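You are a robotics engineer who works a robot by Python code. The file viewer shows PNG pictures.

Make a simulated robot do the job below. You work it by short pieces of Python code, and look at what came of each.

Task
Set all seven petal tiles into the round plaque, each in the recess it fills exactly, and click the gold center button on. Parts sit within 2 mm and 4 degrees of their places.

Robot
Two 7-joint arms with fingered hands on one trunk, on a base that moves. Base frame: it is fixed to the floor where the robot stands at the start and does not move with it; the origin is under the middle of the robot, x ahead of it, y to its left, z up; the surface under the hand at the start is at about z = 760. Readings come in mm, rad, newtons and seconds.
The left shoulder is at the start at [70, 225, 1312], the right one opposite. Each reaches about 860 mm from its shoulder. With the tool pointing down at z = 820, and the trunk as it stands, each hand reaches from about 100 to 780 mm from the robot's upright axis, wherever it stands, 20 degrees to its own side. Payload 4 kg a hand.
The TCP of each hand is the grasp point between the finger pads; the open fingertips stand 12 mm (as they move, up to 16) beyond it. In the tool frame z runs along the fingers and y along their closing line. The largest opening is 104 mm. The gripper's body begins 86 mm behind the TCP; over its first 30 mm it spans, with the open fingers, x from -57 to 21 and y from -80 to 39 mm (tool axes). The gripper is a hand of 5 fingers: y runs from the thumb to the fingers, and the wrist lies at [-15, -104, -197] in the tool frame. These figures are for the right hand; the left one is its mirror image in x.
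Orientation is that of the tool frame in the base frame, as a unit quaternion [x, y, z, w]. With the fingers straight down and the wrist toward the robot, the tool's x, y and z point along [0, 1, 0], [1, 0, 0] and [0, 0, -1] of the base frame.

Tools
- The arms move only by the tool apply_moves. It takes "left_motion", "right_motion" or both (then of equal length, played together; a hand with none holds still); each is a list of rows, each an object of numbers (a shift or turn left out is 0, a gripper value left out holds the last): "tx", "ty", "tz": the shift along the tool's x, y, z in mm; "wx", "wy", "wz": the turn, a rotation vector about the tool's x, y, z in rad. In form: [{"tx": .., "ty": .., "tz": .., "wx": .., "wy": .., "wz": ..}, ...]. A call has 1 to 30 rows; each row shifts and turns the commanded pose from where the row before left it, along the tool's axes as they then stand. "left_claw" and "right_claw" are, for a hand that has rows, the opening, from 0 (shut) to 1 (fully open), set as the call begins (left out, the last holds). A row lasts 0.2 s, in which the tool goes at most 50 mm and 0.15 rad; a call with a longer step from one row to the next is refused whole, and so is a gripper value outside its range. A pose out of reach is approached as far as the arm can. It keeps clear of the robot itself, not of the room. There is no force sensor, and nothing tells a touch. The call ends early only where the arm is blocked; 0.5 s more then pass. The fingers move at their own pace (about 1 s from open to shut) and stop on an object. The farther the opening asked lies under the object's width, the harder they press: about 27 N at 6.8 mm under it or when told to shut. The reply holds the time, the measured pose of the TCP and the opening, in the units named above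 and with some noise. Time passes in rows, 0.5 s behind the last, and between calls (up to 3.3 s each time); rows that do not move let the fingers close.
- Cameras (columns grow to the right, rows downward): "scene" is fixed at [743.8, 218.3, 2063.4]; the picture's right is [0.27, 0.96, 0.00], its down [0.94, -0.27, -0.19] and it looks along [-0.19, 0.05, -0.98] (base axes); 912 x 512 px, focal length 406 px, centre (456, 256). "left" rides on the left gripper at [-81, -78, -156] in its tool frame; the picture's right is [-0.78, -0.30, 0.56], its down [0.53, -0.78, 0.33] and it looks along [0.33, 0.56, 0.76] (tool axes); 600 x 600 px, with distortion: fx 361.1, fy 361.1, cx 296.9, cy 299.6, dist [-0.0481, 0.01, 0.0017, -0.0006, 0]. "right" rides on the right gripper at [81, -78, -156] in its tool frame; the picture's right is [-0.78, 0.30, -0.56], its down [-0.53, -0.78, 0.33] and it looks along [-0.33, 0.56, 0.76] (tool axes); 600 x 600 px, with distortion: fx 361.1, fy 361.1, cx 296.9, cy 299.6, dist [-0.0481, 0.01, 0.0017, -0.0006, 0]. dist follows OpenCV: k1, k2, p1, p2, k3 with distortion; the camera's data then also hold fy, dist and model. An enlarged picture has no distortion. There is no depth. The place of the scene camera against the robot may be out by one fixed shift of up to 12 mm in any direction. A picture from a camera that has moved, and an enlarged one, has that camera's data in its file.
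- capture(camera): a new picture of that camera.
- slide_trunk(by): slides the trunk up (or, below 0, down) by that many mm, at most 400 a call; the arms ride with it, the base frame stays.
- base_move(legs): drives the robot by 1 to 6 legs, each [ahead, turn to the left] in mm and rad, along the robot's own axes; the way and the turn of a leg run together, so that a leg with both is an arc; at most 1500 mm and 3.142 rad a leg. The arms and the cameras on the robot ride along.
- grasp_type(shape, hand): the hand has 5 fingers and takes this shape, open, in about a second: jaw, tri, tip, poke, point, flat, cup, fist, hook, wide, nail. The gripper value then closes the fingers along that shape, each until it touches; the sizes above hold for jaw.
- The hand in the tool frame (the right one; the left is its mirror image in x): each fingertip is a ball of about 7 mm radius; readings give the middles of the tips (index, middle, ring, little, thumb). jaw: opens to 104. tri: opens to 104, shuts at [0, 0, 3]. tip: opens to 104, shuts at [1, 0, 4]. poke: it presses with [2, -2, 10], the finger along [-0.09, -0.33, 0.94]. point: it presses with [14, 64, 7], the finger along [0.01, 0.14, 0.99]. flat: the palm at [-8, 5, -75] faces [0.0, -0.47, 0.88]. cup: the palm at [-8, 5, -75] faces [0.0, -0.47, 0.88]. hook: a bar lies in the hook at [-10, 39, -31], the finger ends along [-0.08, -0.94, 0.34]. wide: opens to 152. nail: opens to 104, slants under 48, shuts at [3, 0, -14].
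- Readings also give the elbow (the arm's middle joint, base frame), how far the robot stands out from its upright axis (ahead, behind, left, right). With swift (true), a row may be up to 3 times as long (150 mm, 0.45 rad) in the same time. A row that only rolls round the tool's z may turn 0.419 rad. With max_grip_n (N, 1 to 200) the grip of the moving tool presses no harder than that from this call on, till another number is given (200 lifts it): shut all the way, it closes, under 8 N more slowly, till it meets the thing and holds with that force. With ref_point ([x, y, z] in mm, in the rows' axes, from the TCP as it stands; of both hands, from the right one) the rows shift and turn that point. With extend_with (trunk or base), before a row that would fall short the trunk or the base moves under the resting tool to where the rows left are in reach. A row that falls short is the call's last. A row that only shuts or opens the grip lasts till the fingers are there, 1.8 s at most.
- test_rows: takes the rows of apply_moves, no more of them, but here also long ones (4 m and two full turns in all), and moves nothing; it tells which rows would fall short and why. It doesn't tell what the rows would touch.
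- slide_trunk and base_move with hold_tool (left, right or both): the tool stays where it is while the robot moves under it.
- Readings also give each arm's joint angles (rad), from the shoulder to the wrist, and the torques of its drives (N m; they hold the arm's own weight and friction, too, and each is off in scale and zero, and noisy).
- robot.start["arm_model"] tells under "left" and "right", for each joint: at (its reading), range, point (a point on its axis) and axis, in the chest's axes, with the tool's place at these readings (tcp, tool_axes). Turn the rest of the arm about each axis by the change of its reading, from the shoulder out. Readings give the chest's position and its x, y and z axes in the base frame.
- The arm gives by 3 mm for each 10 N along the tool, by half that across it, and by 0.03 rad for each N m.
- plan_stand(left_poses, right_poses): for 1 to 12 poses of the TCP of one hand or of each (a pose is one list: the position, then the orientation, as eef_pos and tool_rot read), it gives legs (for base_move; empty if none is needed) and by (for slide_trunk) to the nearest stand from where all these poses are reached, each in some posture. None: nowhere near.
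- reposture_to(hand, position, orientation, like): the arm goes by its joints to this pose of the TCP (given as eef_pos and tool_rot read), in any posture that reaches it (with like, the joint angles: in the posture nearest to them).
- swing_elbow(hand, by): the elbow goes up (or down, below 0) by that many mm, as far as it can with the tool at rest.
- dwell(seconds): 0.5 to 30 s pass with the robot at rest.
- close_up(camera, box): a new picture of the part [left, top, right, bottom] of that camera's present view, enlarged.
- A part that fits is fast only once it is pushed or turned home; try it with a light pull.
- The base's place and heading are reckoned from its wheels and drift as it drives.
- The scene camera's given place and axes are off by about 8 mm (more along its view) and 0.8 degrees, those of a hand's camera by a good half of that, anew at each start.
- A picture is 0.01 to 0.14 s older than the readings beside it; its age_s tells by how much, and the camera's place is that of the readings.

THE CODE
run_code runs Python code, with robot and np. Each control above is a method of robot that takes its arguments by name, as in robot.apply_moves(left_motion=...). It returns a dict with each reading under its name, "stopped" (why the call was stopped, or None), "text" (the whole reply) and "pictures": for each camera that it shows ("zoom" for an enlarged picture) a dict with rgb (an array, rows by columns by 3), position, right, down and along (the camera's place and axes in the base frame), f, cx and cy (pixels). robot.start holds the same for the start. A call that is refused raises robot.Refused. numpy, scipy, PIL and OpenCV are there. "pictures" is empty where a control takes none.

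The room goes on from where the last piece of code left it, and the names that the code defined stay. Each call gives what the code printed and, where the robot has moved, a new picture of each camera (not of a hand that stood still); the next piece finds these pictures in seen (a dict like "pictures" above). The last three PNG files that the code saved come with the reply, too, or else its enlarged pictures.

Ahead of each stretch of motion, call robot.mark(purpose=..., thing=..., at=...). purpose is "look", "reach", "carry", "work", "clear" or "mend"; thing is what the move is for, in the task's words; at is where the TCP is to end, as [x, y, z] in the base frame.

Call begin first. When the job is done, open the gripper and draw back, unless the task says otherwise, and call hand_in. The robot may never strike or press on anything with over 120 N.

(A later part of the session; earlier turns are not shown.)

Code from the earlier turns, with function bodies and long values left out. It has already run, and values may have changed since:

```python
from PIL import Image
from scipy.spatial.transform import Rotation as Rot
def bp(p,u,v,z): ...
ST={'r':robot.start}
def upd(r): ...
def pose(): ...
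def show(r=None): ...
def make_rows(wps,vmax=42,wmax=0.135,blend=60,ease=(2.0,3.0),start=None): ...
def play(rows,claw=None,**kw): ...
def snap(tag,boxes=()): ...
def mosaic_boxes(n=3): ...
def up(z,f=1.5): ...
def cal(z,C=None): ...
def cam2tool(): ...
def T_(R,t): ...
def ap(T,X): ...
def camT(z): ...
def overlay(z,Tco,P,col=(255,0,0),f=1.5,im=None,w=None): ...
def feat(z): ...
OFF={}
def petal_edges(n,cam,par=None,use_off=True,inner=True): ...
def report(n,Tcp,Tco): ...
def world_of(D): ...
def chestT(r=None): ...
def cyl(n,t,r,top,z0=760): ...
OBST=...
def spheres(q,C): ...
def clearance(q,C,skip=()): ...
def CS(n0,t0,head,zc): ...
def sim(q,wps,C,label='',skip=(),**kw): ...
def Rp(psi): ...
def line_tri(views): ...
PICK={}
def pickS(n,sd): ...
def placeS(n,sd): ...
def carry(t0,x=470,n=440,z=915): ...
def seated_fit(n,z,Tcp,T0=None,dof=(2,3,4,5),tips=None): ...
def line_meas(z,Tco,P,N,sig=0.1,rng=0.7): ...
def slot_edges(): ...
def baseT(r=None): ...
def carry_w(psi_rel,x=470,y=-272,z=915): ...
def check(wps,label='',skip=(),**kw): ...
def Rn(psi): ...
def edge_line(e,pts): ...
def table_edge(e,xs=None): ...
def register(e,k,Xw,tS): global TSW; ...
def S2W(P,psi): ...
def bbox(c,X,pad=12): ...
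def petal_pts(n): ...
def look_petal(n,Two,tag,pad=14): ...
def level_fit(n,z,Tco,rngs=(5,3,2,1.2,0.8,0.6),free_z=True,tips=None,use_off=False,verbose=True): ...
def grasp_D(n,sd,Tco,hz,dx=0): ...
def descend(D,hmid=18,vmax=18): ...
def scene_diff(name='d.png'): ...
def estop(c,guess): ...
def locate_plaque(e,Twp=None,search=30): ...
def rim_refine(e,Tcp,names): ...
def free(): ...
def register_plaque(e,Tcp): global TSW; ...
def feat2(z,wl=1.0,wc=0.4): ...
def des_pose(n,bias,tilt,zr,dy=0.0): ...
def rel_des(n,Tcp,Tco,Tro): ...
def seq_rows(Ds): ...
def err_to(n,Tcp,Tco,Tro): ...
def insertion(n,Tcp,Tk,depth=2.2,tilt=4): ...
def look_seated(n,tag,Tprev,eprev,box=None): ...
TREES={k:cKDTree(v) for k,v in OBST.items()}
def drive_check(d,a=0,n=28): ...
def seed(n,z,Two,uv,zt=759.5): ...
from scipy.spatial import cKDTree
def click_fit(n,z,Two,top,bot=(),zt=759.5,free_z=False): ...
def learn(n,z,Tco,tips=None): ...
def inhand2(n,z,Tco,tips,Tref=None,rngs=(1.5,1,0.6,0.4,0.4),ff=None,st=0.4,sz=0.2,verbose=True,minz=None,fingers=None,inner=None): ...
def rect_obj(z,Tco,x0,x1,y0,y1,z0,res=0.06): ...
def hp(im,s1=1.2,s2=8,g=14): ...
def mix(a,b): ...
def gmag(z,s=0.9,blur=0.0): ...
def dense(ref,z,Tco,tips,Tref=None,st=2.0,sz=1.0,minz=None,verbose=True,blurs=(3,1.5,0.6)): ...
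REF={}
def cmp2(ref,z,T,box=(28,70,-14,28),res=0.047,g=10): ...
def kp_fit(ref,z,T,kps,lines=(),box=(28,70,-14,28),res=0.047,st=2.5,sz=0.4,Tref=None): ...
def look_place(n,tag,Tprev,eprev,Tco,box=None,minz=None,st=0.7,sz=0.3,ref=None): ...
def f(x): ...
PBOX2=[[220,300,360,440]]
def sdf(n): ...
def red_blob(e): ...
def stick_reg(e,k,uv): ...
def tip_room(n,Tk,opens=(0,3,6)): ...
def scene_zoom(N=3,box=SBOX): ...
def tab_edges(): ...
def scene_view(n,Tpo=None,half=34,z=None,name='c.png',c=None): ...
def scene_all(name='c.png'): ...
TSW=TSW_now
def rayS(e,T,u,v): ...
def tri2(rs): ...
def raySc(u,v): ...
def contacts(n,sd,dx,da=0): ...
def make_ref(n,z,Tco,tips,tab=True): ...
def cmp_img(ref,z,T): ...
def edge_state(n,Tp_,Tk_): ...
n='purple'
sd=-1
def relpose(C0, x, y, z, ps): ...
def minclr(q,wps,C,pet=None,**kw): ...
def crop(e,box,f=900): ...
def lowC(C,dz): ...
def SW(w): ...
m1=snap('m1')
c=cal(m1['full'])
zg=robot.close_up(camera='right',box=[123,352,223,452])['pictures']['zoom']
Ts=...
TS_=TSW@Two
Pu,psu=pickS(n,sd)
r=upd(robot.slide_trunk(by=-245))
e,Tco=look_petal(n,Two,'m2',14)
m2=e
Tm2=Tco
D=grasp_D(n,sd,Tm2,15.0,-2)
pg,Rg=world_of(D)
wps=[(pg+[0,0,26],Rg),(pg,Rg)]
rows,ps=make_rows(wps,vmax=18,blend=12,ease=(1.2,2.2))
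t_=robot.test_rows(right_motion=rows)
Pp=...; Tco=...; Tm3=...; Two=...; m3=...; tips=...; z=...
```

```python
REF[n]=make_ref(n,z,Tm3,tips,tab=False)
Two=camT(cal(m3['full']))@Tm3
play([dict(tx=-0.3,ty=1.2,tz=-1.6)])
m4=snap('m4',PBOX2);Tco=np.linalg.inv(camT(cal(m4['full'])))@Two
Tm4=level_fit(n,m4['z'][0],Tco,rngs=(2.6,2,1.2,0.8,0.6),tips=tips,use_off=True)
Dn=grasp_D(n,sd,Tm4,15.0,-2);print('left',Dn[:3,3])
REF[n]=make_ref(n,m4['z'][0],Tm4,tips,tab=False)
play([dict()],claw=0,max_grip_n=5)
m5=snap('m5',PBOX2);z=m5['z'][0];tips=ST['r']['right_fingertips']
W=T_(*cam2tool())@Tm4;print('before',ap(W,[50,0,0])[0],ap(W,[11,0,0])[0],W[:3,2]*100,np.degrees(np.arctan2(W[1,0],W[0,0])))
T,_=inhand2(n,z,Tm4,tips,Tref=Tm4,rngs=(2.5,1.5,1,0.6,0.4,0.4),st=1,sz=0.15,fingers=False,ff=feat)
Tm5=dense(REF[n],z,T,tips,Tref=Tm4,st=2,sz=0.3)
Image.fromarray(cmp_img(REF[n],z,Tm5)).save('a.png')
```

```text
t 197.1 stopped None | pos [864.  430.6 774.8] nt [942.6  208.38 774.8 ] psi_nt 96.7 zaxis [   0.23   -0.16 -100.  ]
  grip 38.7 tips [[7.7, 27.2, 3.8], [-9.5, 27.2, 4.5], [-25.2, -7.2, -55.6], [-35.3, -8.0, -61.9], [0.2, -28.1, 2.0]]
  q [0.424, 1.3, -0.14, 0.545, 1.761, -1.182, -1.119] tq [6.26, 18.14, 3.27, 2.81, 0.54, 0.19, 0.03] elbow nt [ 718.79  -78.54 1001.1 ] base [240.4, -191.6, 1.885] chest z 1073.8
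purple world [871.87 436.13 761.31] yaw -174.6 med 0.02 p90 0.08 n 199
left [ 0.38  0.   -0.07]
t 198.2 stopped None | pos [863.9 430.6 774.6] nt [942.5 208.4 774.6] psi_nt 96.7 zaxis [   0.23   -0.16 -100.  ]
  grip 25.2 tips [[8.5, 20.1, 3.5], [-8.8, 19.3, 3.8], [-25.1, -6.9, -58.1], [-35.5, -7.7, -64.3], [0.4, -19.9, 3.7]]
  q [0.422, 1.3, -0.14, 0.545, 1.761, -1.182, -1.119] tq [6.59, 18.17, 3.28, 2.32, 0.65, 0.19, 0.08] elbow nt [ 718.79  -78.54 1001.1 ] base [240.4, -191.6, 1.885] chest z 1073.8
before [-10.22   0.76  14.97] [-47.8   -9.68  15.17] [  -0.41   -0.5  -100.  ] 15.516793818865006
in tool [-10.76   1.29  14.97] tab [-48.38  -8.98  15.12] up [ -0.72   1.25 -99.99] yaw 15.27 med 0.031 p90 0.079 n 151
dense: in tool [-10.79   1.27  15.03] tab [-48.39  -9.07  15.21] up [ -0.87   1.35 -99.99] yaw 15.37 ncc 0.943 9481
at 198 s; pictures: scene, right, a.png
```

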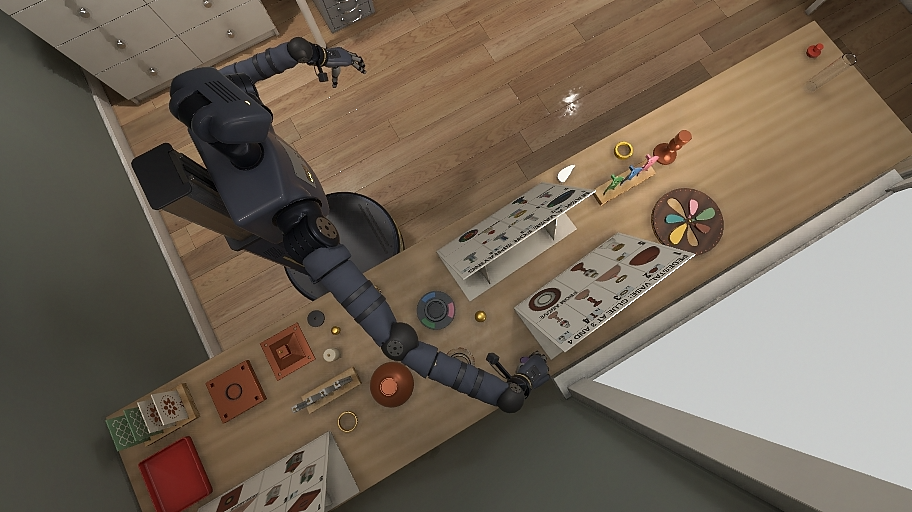

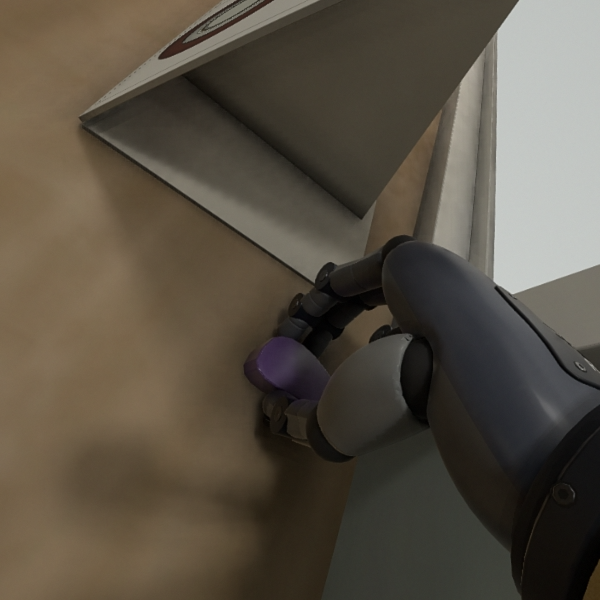

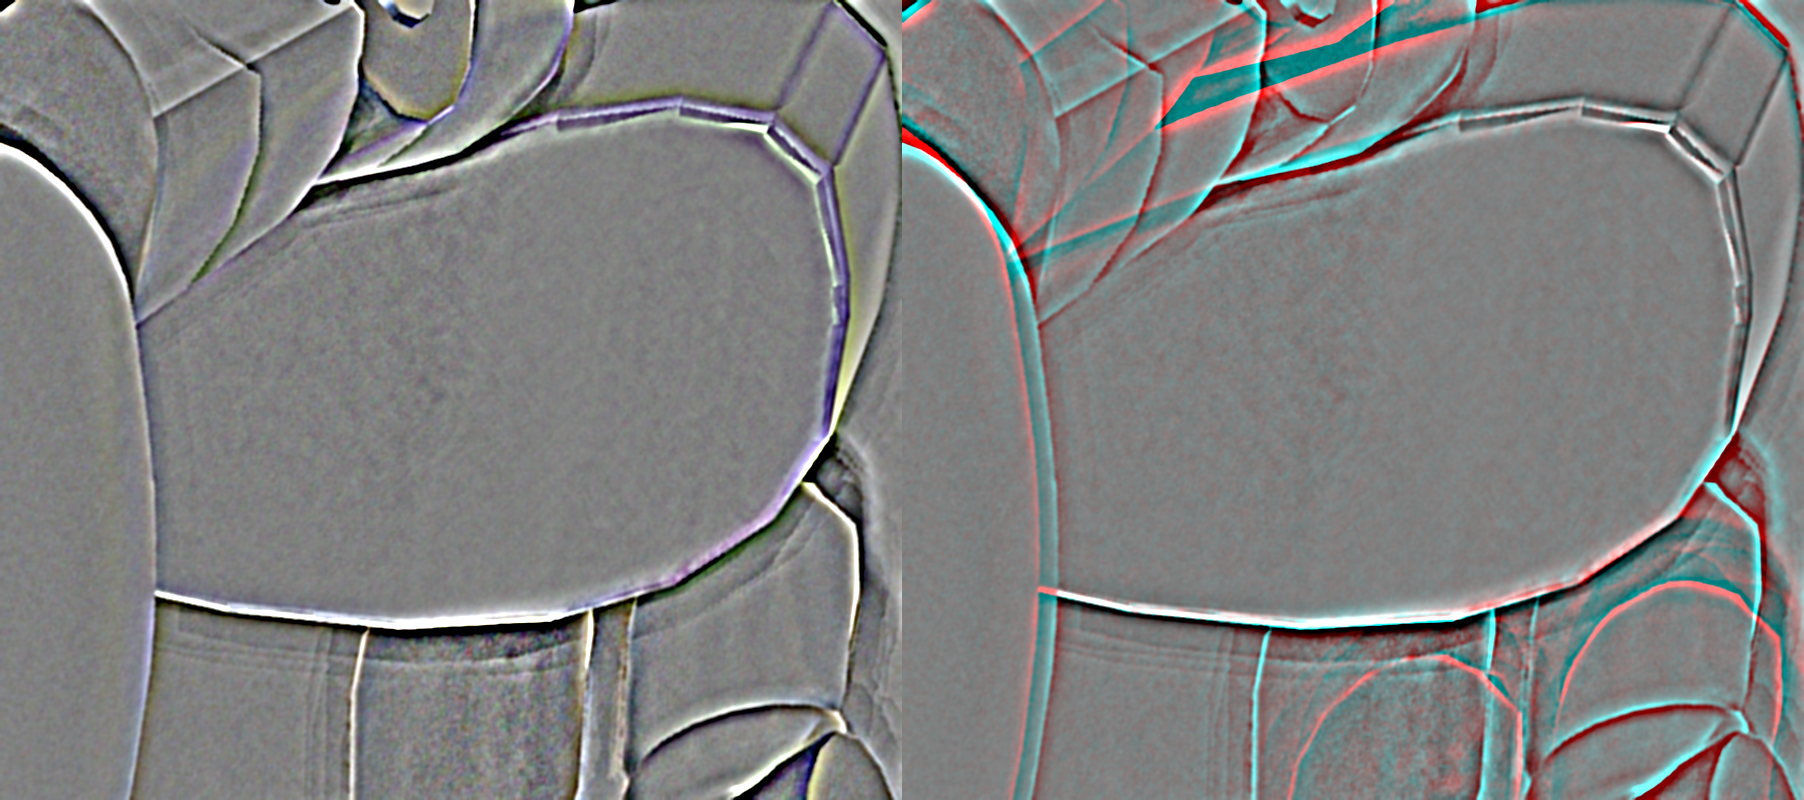

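```python
Pq,psq=placeS(n,sd)
robot.mark(purpose='carry',thing='purple petal tile',at=[float(x) for x in S2W(Pq,psq)[0]])
p,R=pose();Pg=ap(TSW,p)[0]
wps=[(p+[0,0,25],R),(S2W(Pg+[-8,-38,50],psu)[0],R)]
rows,ps=make_rows(wps,vmax=20,blend=15,ease=(2,2));play(rows)
r=upd(robot.slide_trunk(by=245));show(r)
m6=snap('m6',PBOX2);z=m6['z'][0];tips=ST['r']['right_fingertips']
Tm6=dense(REF[n],z,Tm5,tips,Tref=Tm5,st=2,sz=0.3)
q=np.array(ST['r']['right_joint angles']);C1=TSW@chestT();pc_,Rc_=carry_w(-70,490,-255,900);cS=(ap(TSW,pc_)[0],TSW[:3,:3]@Rc_)
for pa,pb in ((15,5),(5,-5),(25,15)):
    w1=[(np.array([870,30,1055.]),Rp(55)),(np.array([700,-40,960.]),Rp(pa)),(np.array([500,30,895.]),Rp(pb)),cS]
    qe=sim(q,w1,C1,str(pa),blend=[60,80,70])
for t0 in (760,820,880,940):
    sim(qe,[(np.array([700,1130,880.]),Rp(-20)),(np.array([860,980,850.]),Rp(-75)),(Pq+[0,5,45],Rp(psq)),(Pq,Rp(psq))],CS(170,t0,90,1317),str(t0),blend=[80,60,10])
```

```text
t 199.8 stopped None | pos [867.2 392.5 824.6] nt [936.47 170.64 824.6 ] psi_nt 96.8 zaxis [   0.27   -0.36 -100.  ]
  grip 25.6 tips [[8.5, 20.1, 3.5], [-8.1, 19.0, 4.3], [-24.4, -6.2, -64.1], [-36.8, -6.3, -69.0], [0.4, -19.9, 3.7]]
  q [-0.44, 1.377, 0.642, 0.84, 1.829, -1.201, -0.976] tq [4.98, 18.52, 4.65, 1.32, 0.64, 0.21, 0.03] elbow nt [ 734.69 -140.75 1018.4 ] base [240.4, -191.6, 1.885] chest z 1073.8
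t 203.3 stopped None | pos [ 866.4  393.7 1069.2] nt [ 935.98  171.99 1069.2 ] psi_nt 96.8 zaxis [   0.27   -0.36 -100.  ]
  grip 25.6 tips [[8.5, 20.1, 3.5], [-8.1, 19.0, 4.3], [-24.4, -6.2, -64.1], [-36.8, -6.3, -69.0], [0.4, -19.9, 3.7]]
  q [-0.442, 1.377, 0.66, 0.843, 1.817, -1.213, -0.97] tq [4.29, 18.72, 5.3, 1.78, 0.58, 0.21, 0.13] elbow nt [ 733.58 -140.67 1261.  ] base [240.4, -191.6, 1.885] chest z 1314.6
dense: in tool [-10.97   1.37  14.95] tab [-48.48  -9.32  14.76] up [   0.39    0.42 -100.  ] yaw 15.91 ncc 0.836 9494
15             rows 24 q [ 0.19 -0.03 -0.17  1.79 -0.65 -1.79  1.19] err 0.0 marg j4 0.03 elbow [378. -74. 994.] [(50, 'wall', 'fore'), (56, 'board1', 'tips'), (73, 'board2', 'tips')]
5              rows 25 q [ 0.21  0.08 -0.27  1.79 -0.54 -1.85  1.29] err 0.0 marg j6 0.03 elbow [411. -66. 996.] [(50, 'wall', 'fore'), (56, 'board1', 'tips'), (73, 'board2', 'tips')]
25             rows 24 q [ 0.17 -0.14 -0.07  1.79 -0.76 -1.71  1.1 ] err 0.0 marg j4 0.02 elbow [342. -79. 996.] [(50, 'wall', 'fore'), (56, 'board1', 'tips'), (73, 'board2', 'tips')]
760            rows 22 q [ 0.22  0.63  1.31  0.7  -0.65 -1.64  2.04] err 0.0 marg j6 0.20 elbow [ 604.  892. 1069.] [(39, 'wall', 'cam'), (58, 'sill', 'cam'), (89, 'stick', 'fore')]
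820            rows 22 q [ 0.09  0.59  1.4   0.8  -0.6  -1.63  1.94] err 0.0 marg j6 0.20 elbow [ 596.  918. 1056.] [(39, 'wall', 'cam'), (58, 'sill', 'cam'), (82, 'stick', 'fore')]
880            rows 23 q [-0.04  0.58  1.47  0.84 -0.53 -1.6   1.88] err 0.0 marg j6 0.21 elbow [ 593.  942. 1052.] [(39, 'wall', 'cam'), (58, 'sill', 'cam'), (79, 'stick', 'fore')]
940            rows 24 q [-0.18  0.58  1.53  0.82 -0.43 -1.55  1.83] err 0.0 marg j6 0.23 elbow [ 593.  964. 1056.] [(39, 'wall', 'cam'), (58, 'sill', 'cam'), (82, 'stick', 'fore')]
at 203 s; pictures: scene, right, left, 728_zoom.png
```

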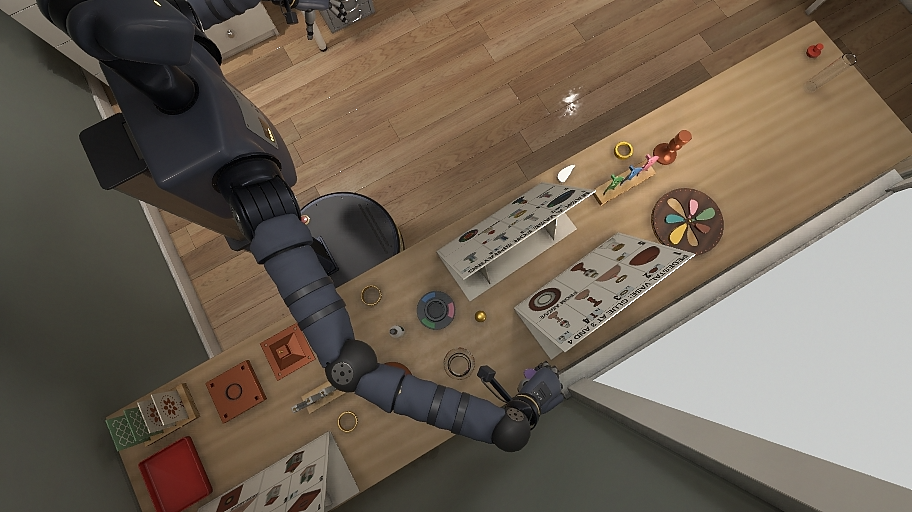

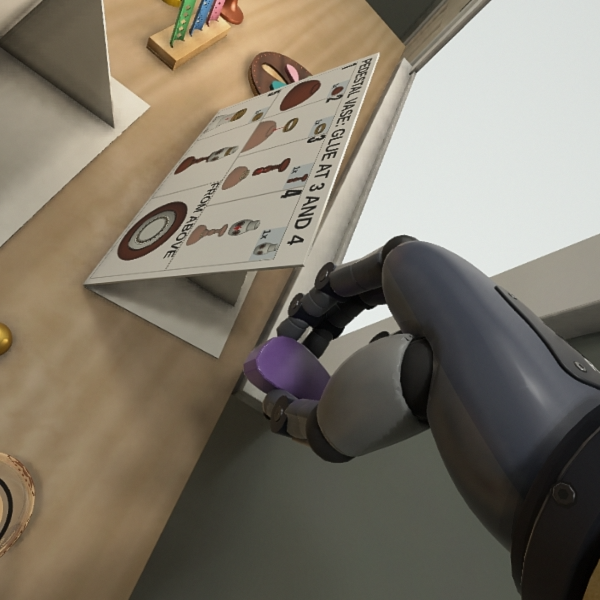

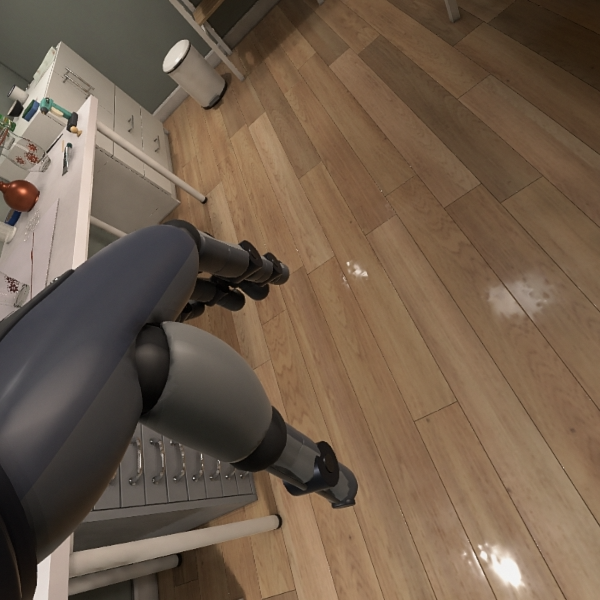

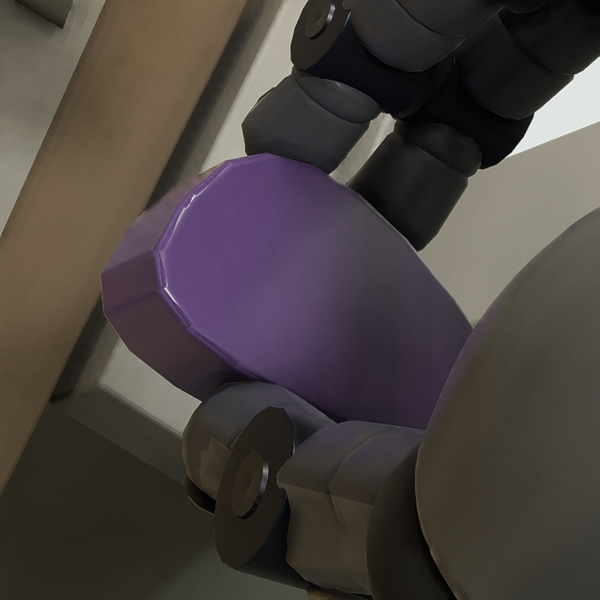

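```python
pc_,Rc_=carry_w(-62,490,-255,900);cS=(ap(TSW,pc_)[0],TSW[:3,:3]@Rc_)
w1=[(np.array([870,30,1052.]),Rp(55)),(np.array([700,-38,955.]),Rp(12)),(np.array([505,36,882.]),Rp(2)),cS]
qe=sim(q,w1,C1,'back',blend=[60,80,70])
rows,ps=make_rows(SW(w1),blend=[60,80,70],ease=(2.5,3));t_=robot.test_rows(right_motion=rows);print(t_['text'][:200])
if 'every row is in reach' in t_['text']:
    play(rows)
    m7=snap('m7',PBOX2);z=m7['z'][0];tips=ST['r']['right_fingertips']
    Tm7=dense(REF[n],z,Tm6,tips,Tref=Tm6,st=2,sz=0.3)
    for a_ in (-0.01,0.0,0.01): drive_check(1070,a_)
```

```text
back           rows 24 q [ 0.16  0.04 -0.21  1.84 -0.55 -1.75  1.12] err 0.0 marg j4 0.07 elbow [400. -82. 992.] [(46, 'board1', 'tips'), (50, 'wall', 'fore'), (73, 'board2', 'tips')]
every row is in reach
right fingertips at the last pose, as now bent (base frame): [[338.0, 375.0, 898.0], [349.0, 362.0, 898.0], [344.0, 332.0, 966.0], [353.0, 324.0, 971.0], [316.0, 340.0, 899.0]]
t 208.7 stopped None | pos [328.1 352.1 901.8] nt [403.65 262.09 901.8 ] psi_nt 31.7 zaxis [  -0.41   -0.48 -100.  ]
  grip 24.0 tips [[8.5, 20.1, 3.5], [-9.0, 19.4, 4.3], [-24.4, -4.4, -63.9], [-36.8, -6.3, -69.0], [0.4, -19.9, 3.7]]
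  q [0.182, 0.112, -0.278, 1.829, -0.482, -1.798, 1.203] tq [9.71, -0.36, 0.84, 6.22, -0.68, 0.25, 0.09] elbow nt [433.96 -73.77 999.1 ] base [240.4, -191.7, 1.885] chest z 1317.3
dense: in tool [-10.38   0.57  15.34] tab [-47.69 -10.72  16.44] up [ -2.7   -0.79 -99.96] yaw 16.84 ncc 0.804 9344
[(89, 'board1', 'tips'), (119, 'yring', 'tips'), (126, 'stick', 'hand')] leg 63 end [160. 842.] 90.0
[(91, 'board1', 'tips'), (121, 'yring', 'tips'), (132, 'stick', 'hand')] leg 64 end [155. 842.] 90.6
[(92, 'board1', 'tips'), (123, 'yring', 'tips'), (137, 'stick', 'hand')] leg 66 end [149. 842.] 91.2
at 209 s; pictures: scene, right, 733_zoom.png
```

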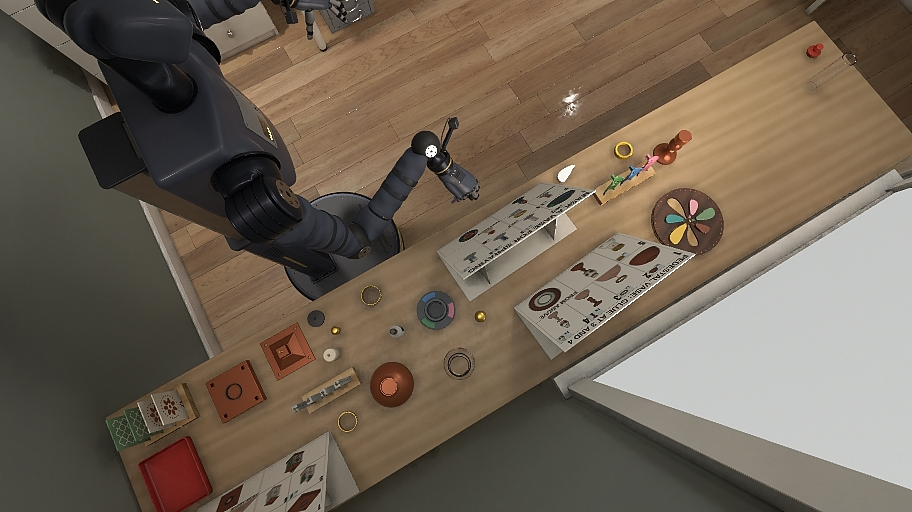

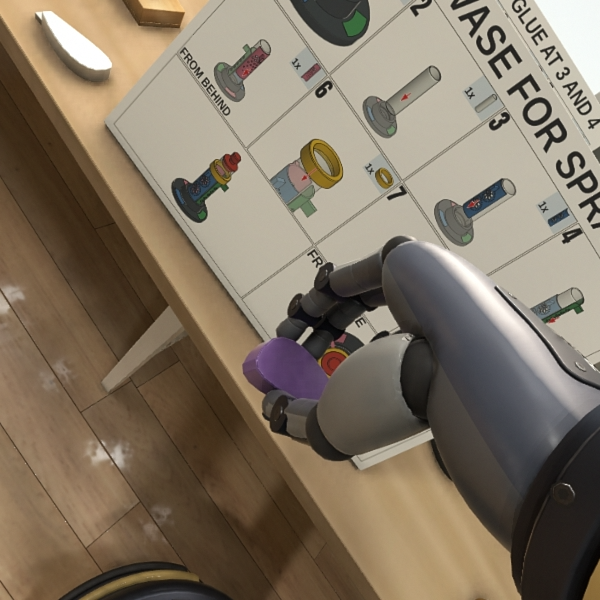

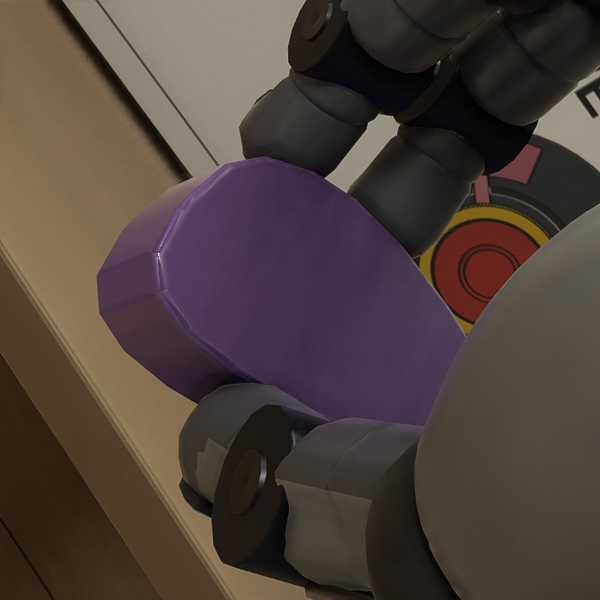

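```python
r=upd(robot.base_move(legs=[[1030,-0.012]]));show(r)
m8=snap('m8',PBOX2);z=m8['z'][0];tips=ST['r']['right_fingertips']
Tm8=dense(REF[n],z,Tm7,tips,Tref=Tm7,st=2,sz=0.3)
k=table_edge(m8);T=TSW@baseT();print('odo S',T[:2,3],np.degrees(np.arctan2(T[1,0],T[0,0])))
Image.fromarray(up(m8['full'],1.6)).save('a.png')
```

```text
t 214.2 stopped None | pos [   4.5 1339.7  903.2] nt [ 329.04 1298.67  903.2 ] psi_nt 32.1 zaxis [  -0.26   -0.11 -100.  ]
  grip 25.0 tips [[8.5, 20.1, 3.5], [-9.0, 19.4, 4.3], [-24.4, -4.4, -63.9], [-36.8, -6.3, -69.0], [0.4, -19.9, 3.7]]
  q [0.18, 0.112, -0.276, 1.833, -0.482, -1.798, 1.204] tq [9.95, 0.1, 0.41, 6.09, -0.74, 0.21, 0.16] elbow nt [361.85 960.44 998.1 ] base [-76.4, 797.9, 1.896] chest z 1316.7
dense: in tool [-10.59   0.65  15.46] tab [-48.13  -9.89  16.35] up [ -2.87   1.86 -99.94] yaw 15.68 ncc 0.824 9275
edge slope deg -0.41 dist -294.4 inliers 33 / 33
odo S [159.54 811.24] 91.23085342001723
at 214 s; pictures: scene, right, left, a.png
```

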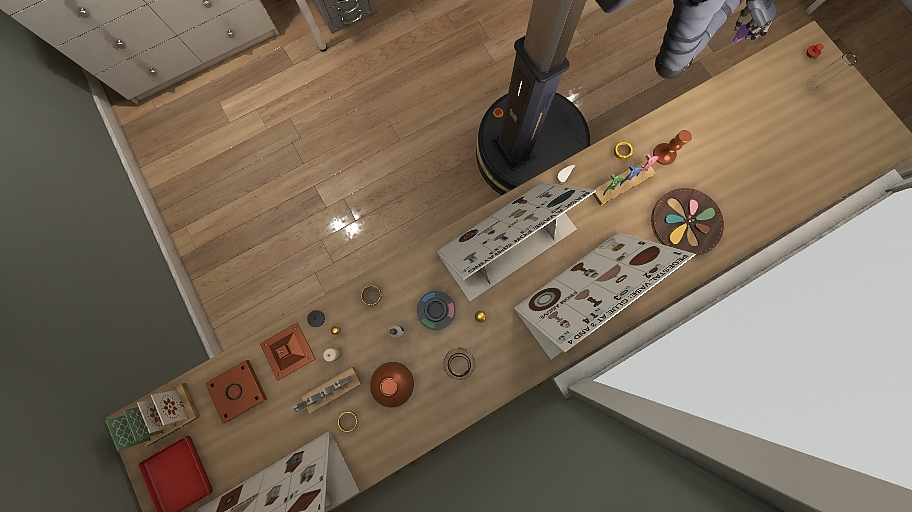

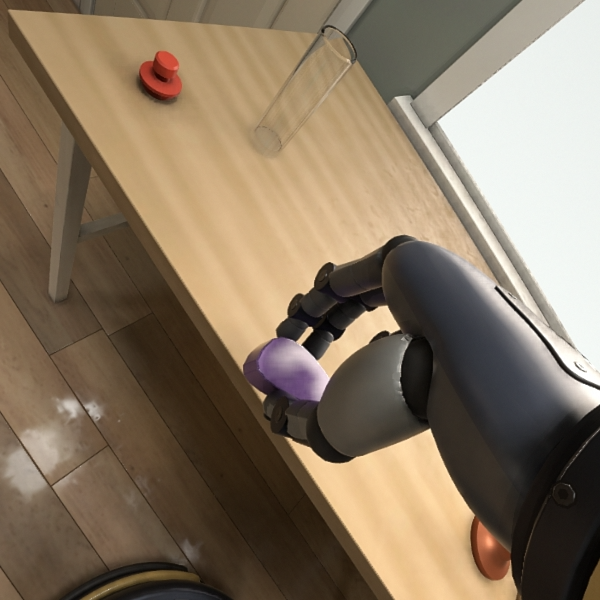

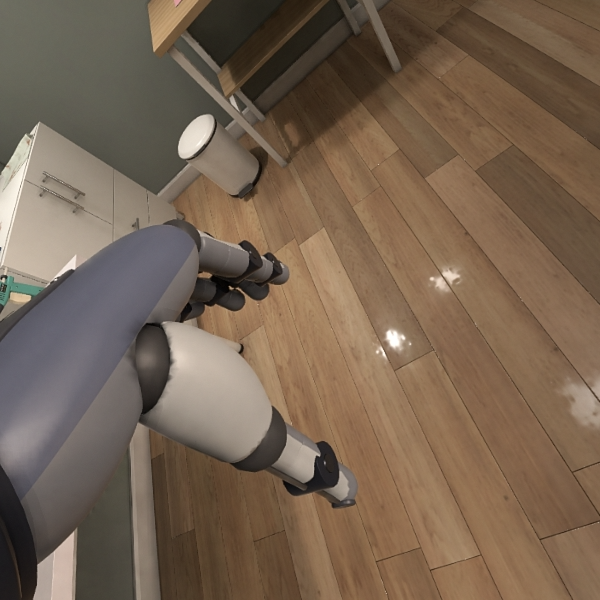

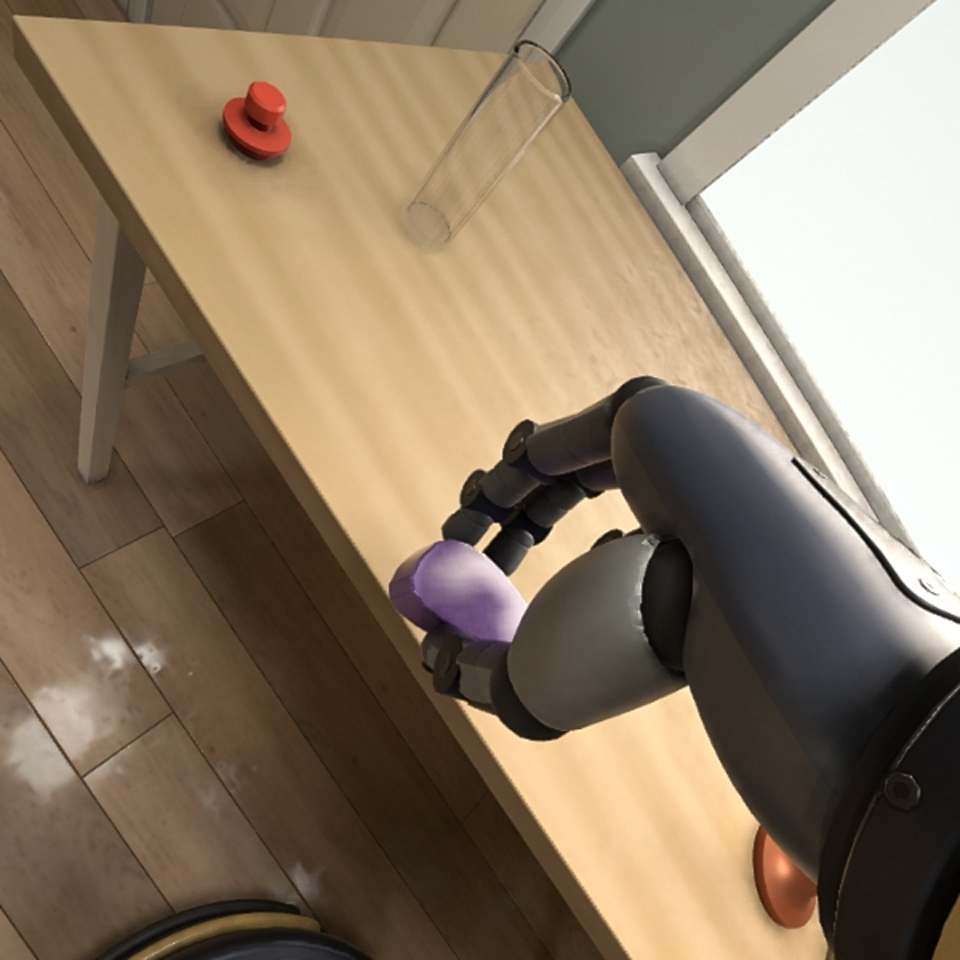

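```python
stick_reg(m8,k,np.array([(759,826),(753,855),(755,880),(762,903),(775,921),(792,928),(808,922)])/1.6)
c=cal(m8['full']);tb=ap(TSW,bp(c,427/1.6,226/1.6,760))[0];print('tube',tb,'red',ap(TSW,bp(c,258/1.6,135/1.6,768)))
OBST['tube']=cyl(tb[0],tb[1],24,1000);TREES['tube']=cKDTree(np.array(OBST['tube']))
wps=[S2W([690,1150,885],-25),S2W([850,990,850],-78),S2W(Pq+[0,3,46],psq)]
check(wps,'swing',blend=[80,60]);check(wps+[S2W(Pq,psq)],'down',blend=[80,60,10])
rows,ps=make_rows(wps,blend=[80,60]);print(robot.test_rows(right_motion=rows)['text'][:100])
```

```text
[ 306.68 1060.33   41.74] [-1.   0.7  1.1  0.7 -1.1 -1.9  1.9  0.9]
base in S [157. 833.] 90.41
stick [[602.55 962.   760.  ]]
tube [ 656.21 1536.15  760.  ] red [[ 552.26 1622.5   768.  ]]
swing          rows 21 q [-0.06  0.65  1.28  0.9  -0.36 -1.78  1.95] err 0.0 marg j6 0.10 elbow [ 594.  896. 1066.] [(39, 'wall', 'cam'), (79, 'sill', 'tips'), (88, 'stick', 'fore')]
down           rows 22 q [-0.03  0.69  1.26  0.68 -0.36 -1.61  2.03] err 0.0 marg j6 0.10 elbow [ 603.  905. 1073.] [(39, 'wall', 'cam'), (58, 'sill', 'cam'), (88, 'stick', 'fore')]
every row is in reach
right fingertips at the last pose, as now bent (base frame): [[624.0, 1036.0,
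at 214 s; pictures: scene
```

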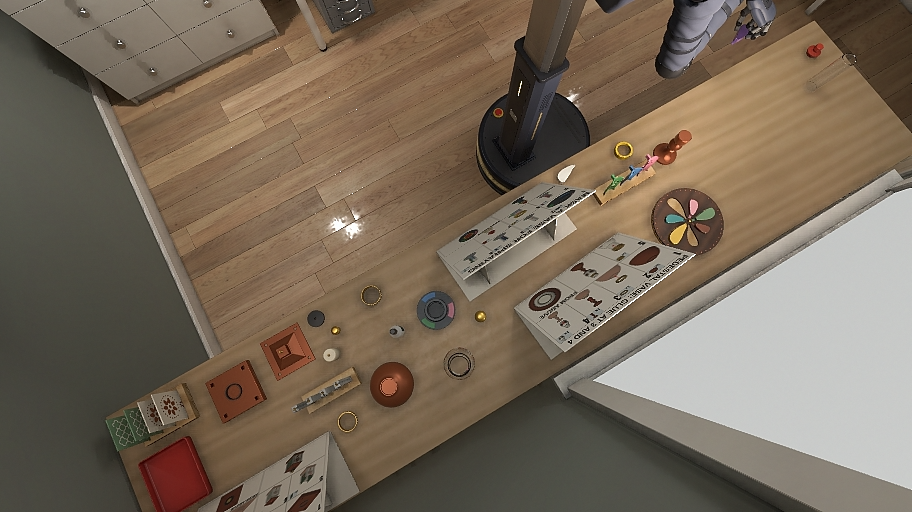

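```python
robot.mark(purpose='carry',thing='purple petal tile',at=[float(x) for x in S2W(Pq,psq)[0]])
play(rows)
m9=snap('m9',mosaic_boxes(3)+PBOX2);tips=ST['r']['right_fingertips'];z=m9['z'][9]
Tp=locate_plaque(m9);Tp=rim_refine(m9,Tp,[m for m in free() if m!=n]);register_plaque(m9,Tp)
Tk=dense(REF[n],z,Tm8,tips,Tref=Tm8,st=2,sz=0.3);report(n,Tp,Tk)
for ff_ in (feat,feat2): inhand2(n,z,Tk,tips,Tref=Tk,rngs=(0.6,0.4,0.4),st=0.5,sz=0.2,fingers=False,ff=ff_)
Image.fromarray(cmp_img(REF[n],z,Tk)).save('a.png')
tip_room(n,Tk)
scene_view(n,np.linalg.inv(Tp)@Tk,c=[30,0,30],half=45);
```

```text
t 219.3 stopped None | pos [ 613.6 1054.4  830.1] nt [850.84 874.26 830.1 ] psi_nt -96.7 zaxis [  -0.41    0.17 -100.  ]
  grip 24.9 tips [[9.3, 18.7, 4.2], [-8.9, 19.2, 2.6], [-24.4, -4.4, -63.9], [-36.8, -6.3, -69.0], [0.4, -19.9, 3.7]]
  q [-0.042, 0.651, 1.29, 0.887, -0.384, -1.766, 1.943] tq [0.8, 15.87, 0.05, 5.92, -0.82, -0.46, 0.09] elbow nt [ 553.54  890.19 1065.6 ] base [-76.3, 797.8, 1.896] chest z 1317.3
coarse 5.12 0.0 [-2. -3. -0.]
dots 24 25 median res mm 0.03 max 0.08
plaque [ 546.9  1050.18  777.26] [  0.05  -0.05 100.  ] 4.42
rim shift 0.001 [0.13 0.08] 57 med 0.037
base in S [161. 831.] 90.64
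dense: in tool [-10.25   0.79  15.3 ] tab [-47.88  -9.46  15.72] up [ -1.02  -0.32 -99.99] yaw 15.23 ncc 0.829 9308
purple tab end d [ 5.05  9.5  37.45] round end d [ 5.01  9.89 37.84] rot deg [ 0.12 -0.31  0.32]
in tool [-10.43   0.51  15.4 ] tab [-47.88 -10.36  15.65] up [  -0.73    0.18 -100.  ] yaw 16.18 med 0.048 p90 0.098 n 152
in tool [-10.46   0.58  15.36] tab [-47.96 -10.12  15.52] up [  -0.46    0.1  -100.  ] yaw 15.93 med 0.034 p90 0.122 n 151
open + 0 [('index', np.float64(20.1), 'yellow'), ('middle', np.float64(8.2), 'yellow'), ('thumb', np.float64(8.3), 'brown')]
open + 3 [('index', np.float64(18.4), 'yellow'), ('middle', np.float64(6.8), 'yellow'), ('thumb', np.float64(6.8), 'brown')]
open + 6 [('index', np.float64(16.7), 'yellow'), ('middle', np.float64(5.4), 'yellow'), ('thumb', np.float64(5.4), 'brown')]
at 219 s; pictures: scene, right, a.png, c.png
```

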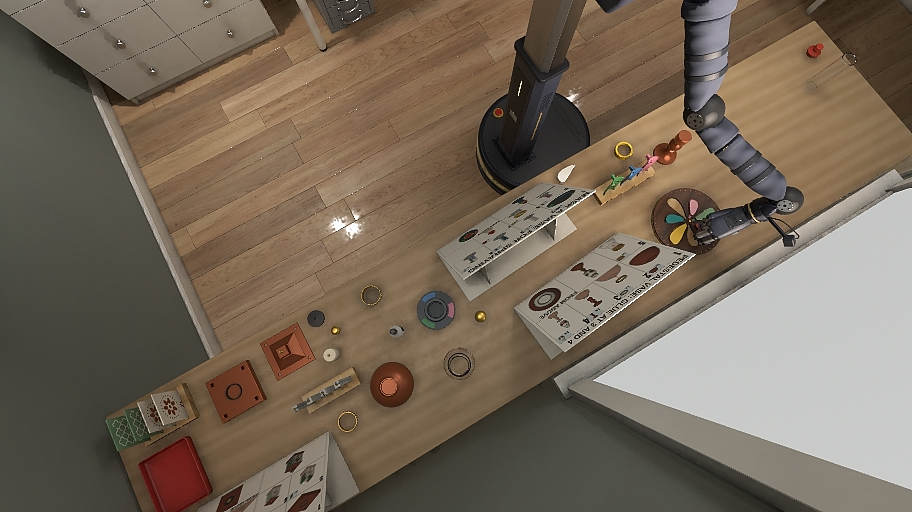

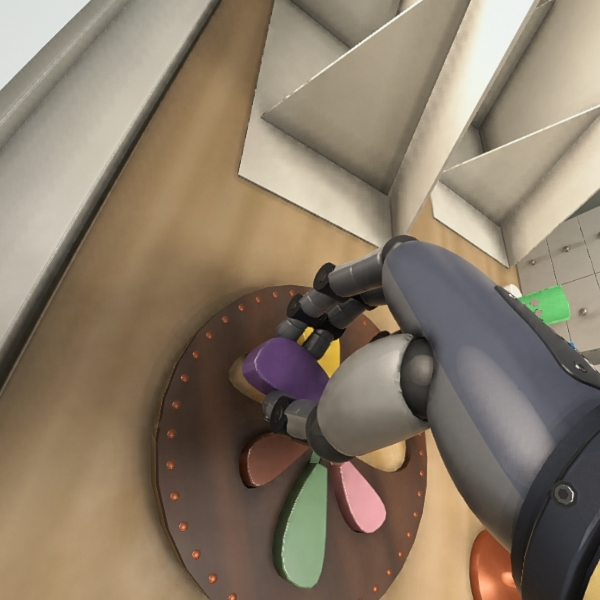

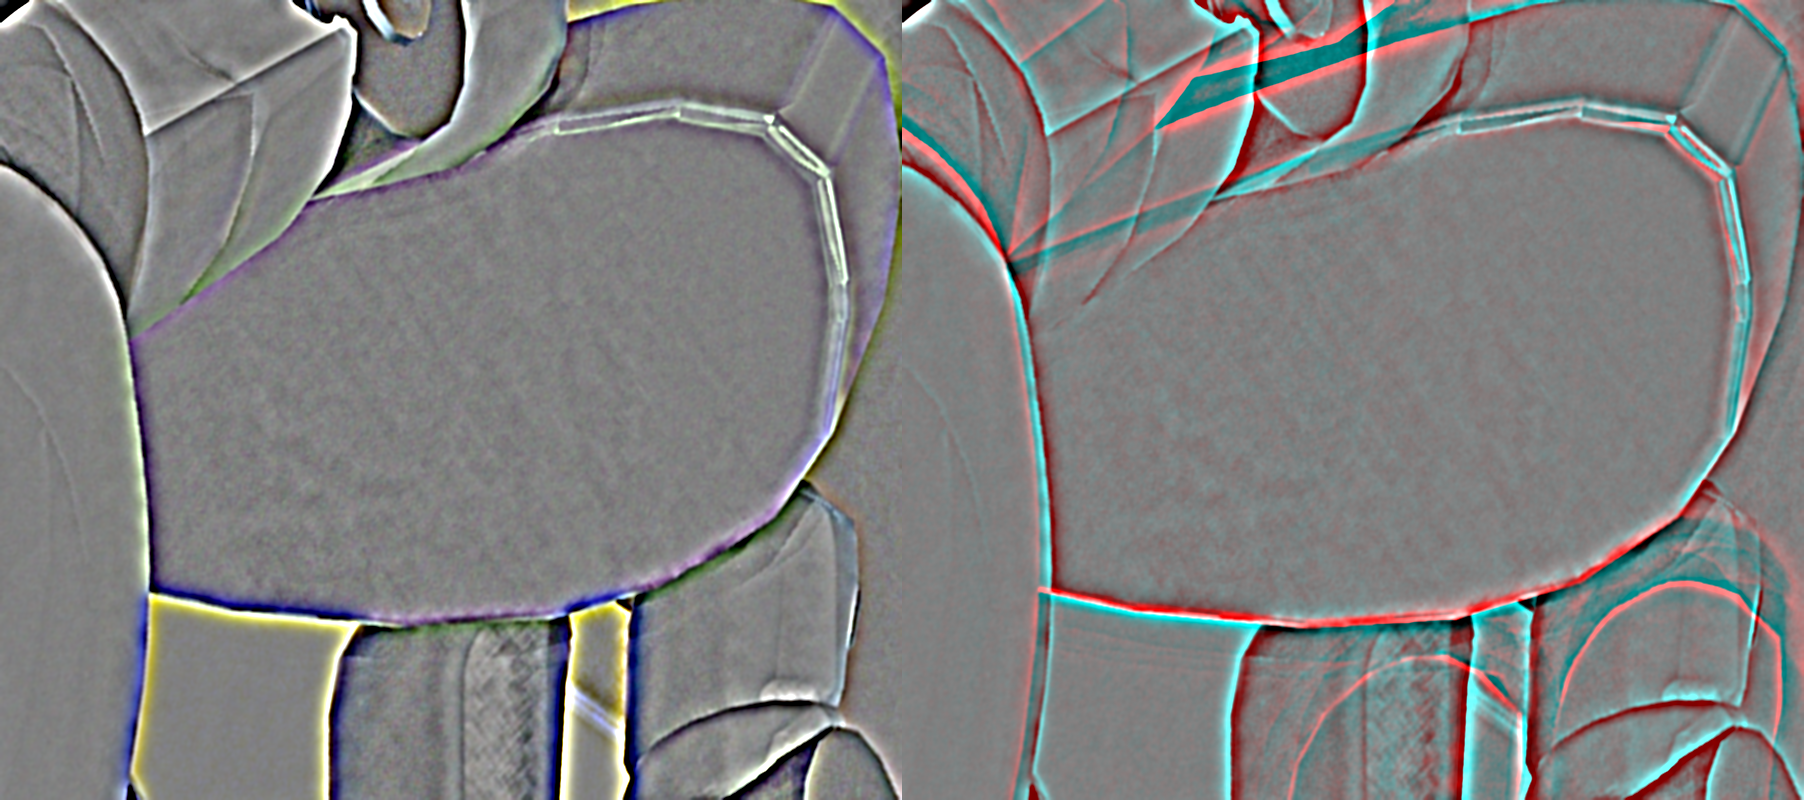

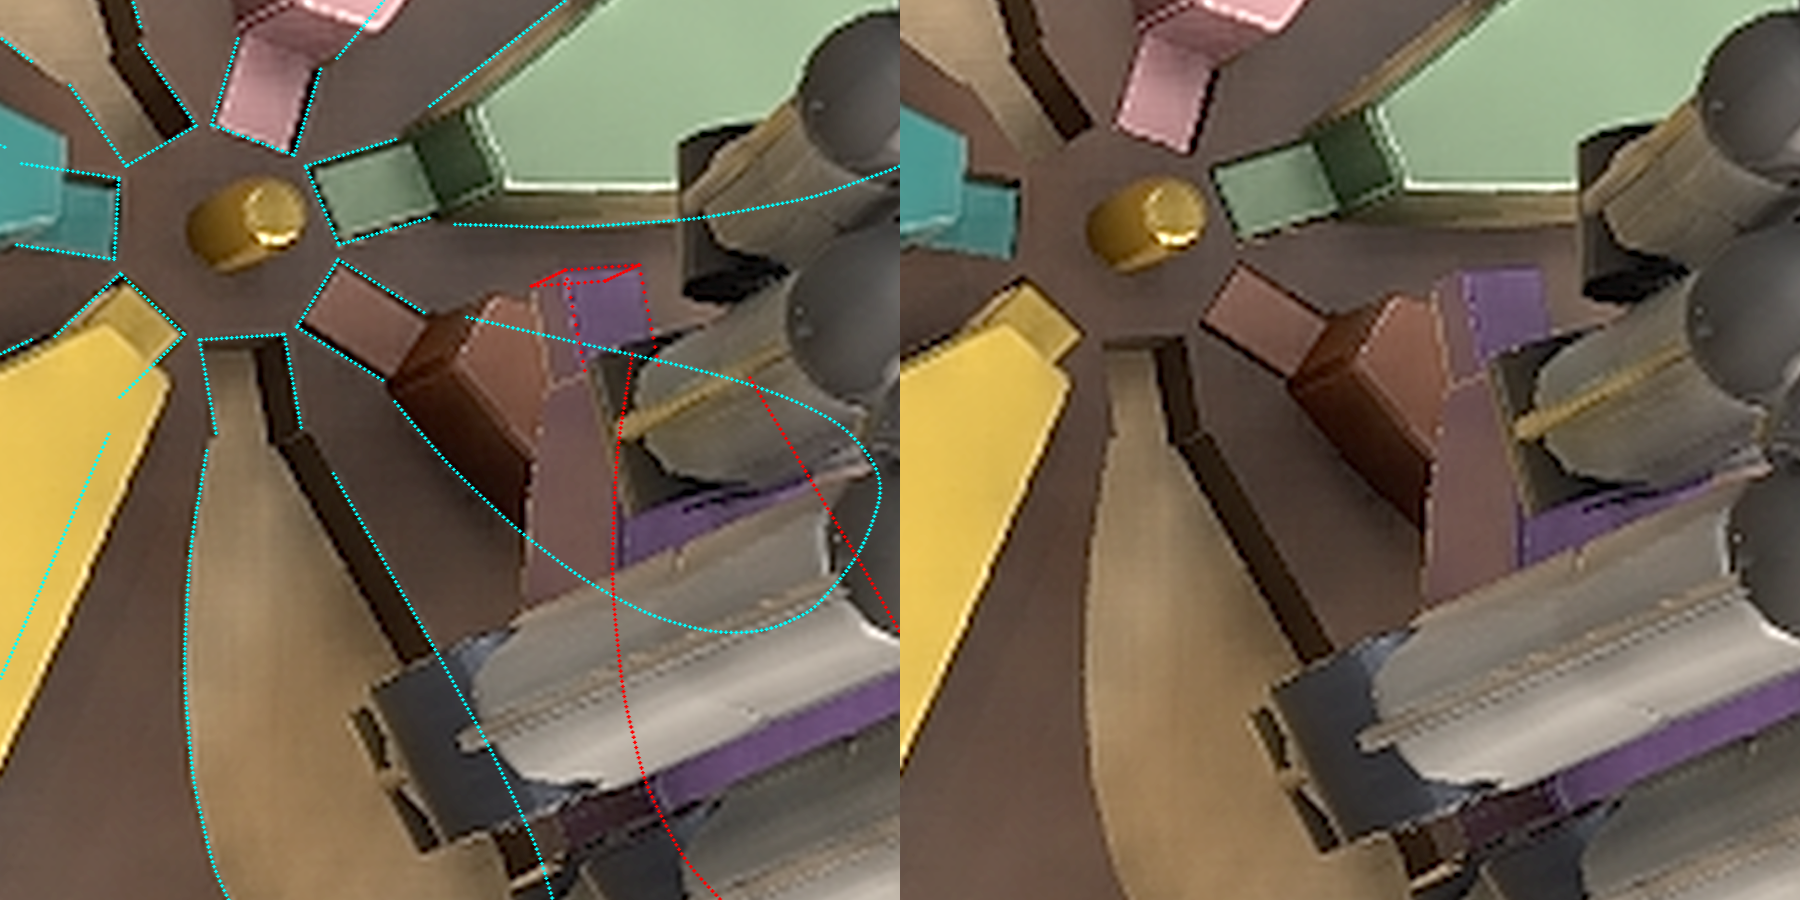

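```python
refB=make_ref(n,z,Tk,tips,tab=False)
D=rel_des(n,Tp,Tk,des_pose(n,0.5,-2.2,5.2));print(D[:3,3],np.degrees(Rot.from_matrix(D[:3,:3]).as_rotvec()))
play(descend(D,hmid=18,vmax=14))
m10,Tp10,Tk10=look_place(n,'m10',Tp,m9,Tk,PBOX2,ref=refB)
err_to(n,Tp10,Tk10,des_pose(n,0.5,-2.2,5.2))
scene_view(n,np.linalg.inv(Tp10)@Tk10,half=26);
```

```text
[-7.3   8.17 33.34] [-0.46  1.83  0.31]
t 220.6 stopped None | pos [ 604.9 1044.8  797.6] nt [840.07 867.06 797.6 ] psi_nt -97.2 zaxis [  2.83  -0.43 -99.96]
  grip 24.9 tips [[9.3, 18.7, 4.2], [-8.9, 19.2, 2.6], [-24.4, -4.4, -63.9], [-36.8, -6.3, -69.0], [0.4, -19.9, 3.7]]
  q [-0.044, 0.606, 1.286, 0.852, -0.4, -1.681, 2.007] tq [0.64, 15.3, 0.09, 6.07, -0.77, -0.46, 0.06] elbow nt [ 539.15  887.08 1058.1 ] base [-76.3, 797.8, 1.896] chest z 1317.3
coarse 4.53 0.5 [ 0. -1.  0.]
dots 18 18 median res mm 0.022 max 0.07
plaque [ 546.99 1049.53  778.69] [ -0.19   0.11 100.  ] 4.51
rim shift -0.002 [0.12 0.06] 67 med 0.024
dense: in tool [-10.28   0.79  15.3 ] tab [-47.92  -9.43  15.65] up [  -0.85   -0.38 -100.  ] yaw 15.2 ncc 0.942 9367
purple tab end d [-0.94 -0.6   3.07] round end d [-0.97 -0.8   5.75] rot deg [-0.   -2.19 -0.16]
error: tab [-1.49 -0.64  0.55] round [-1.46 -0.83  0.52]
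at 221 s; pictures: scene, right, a.png, c.png
```

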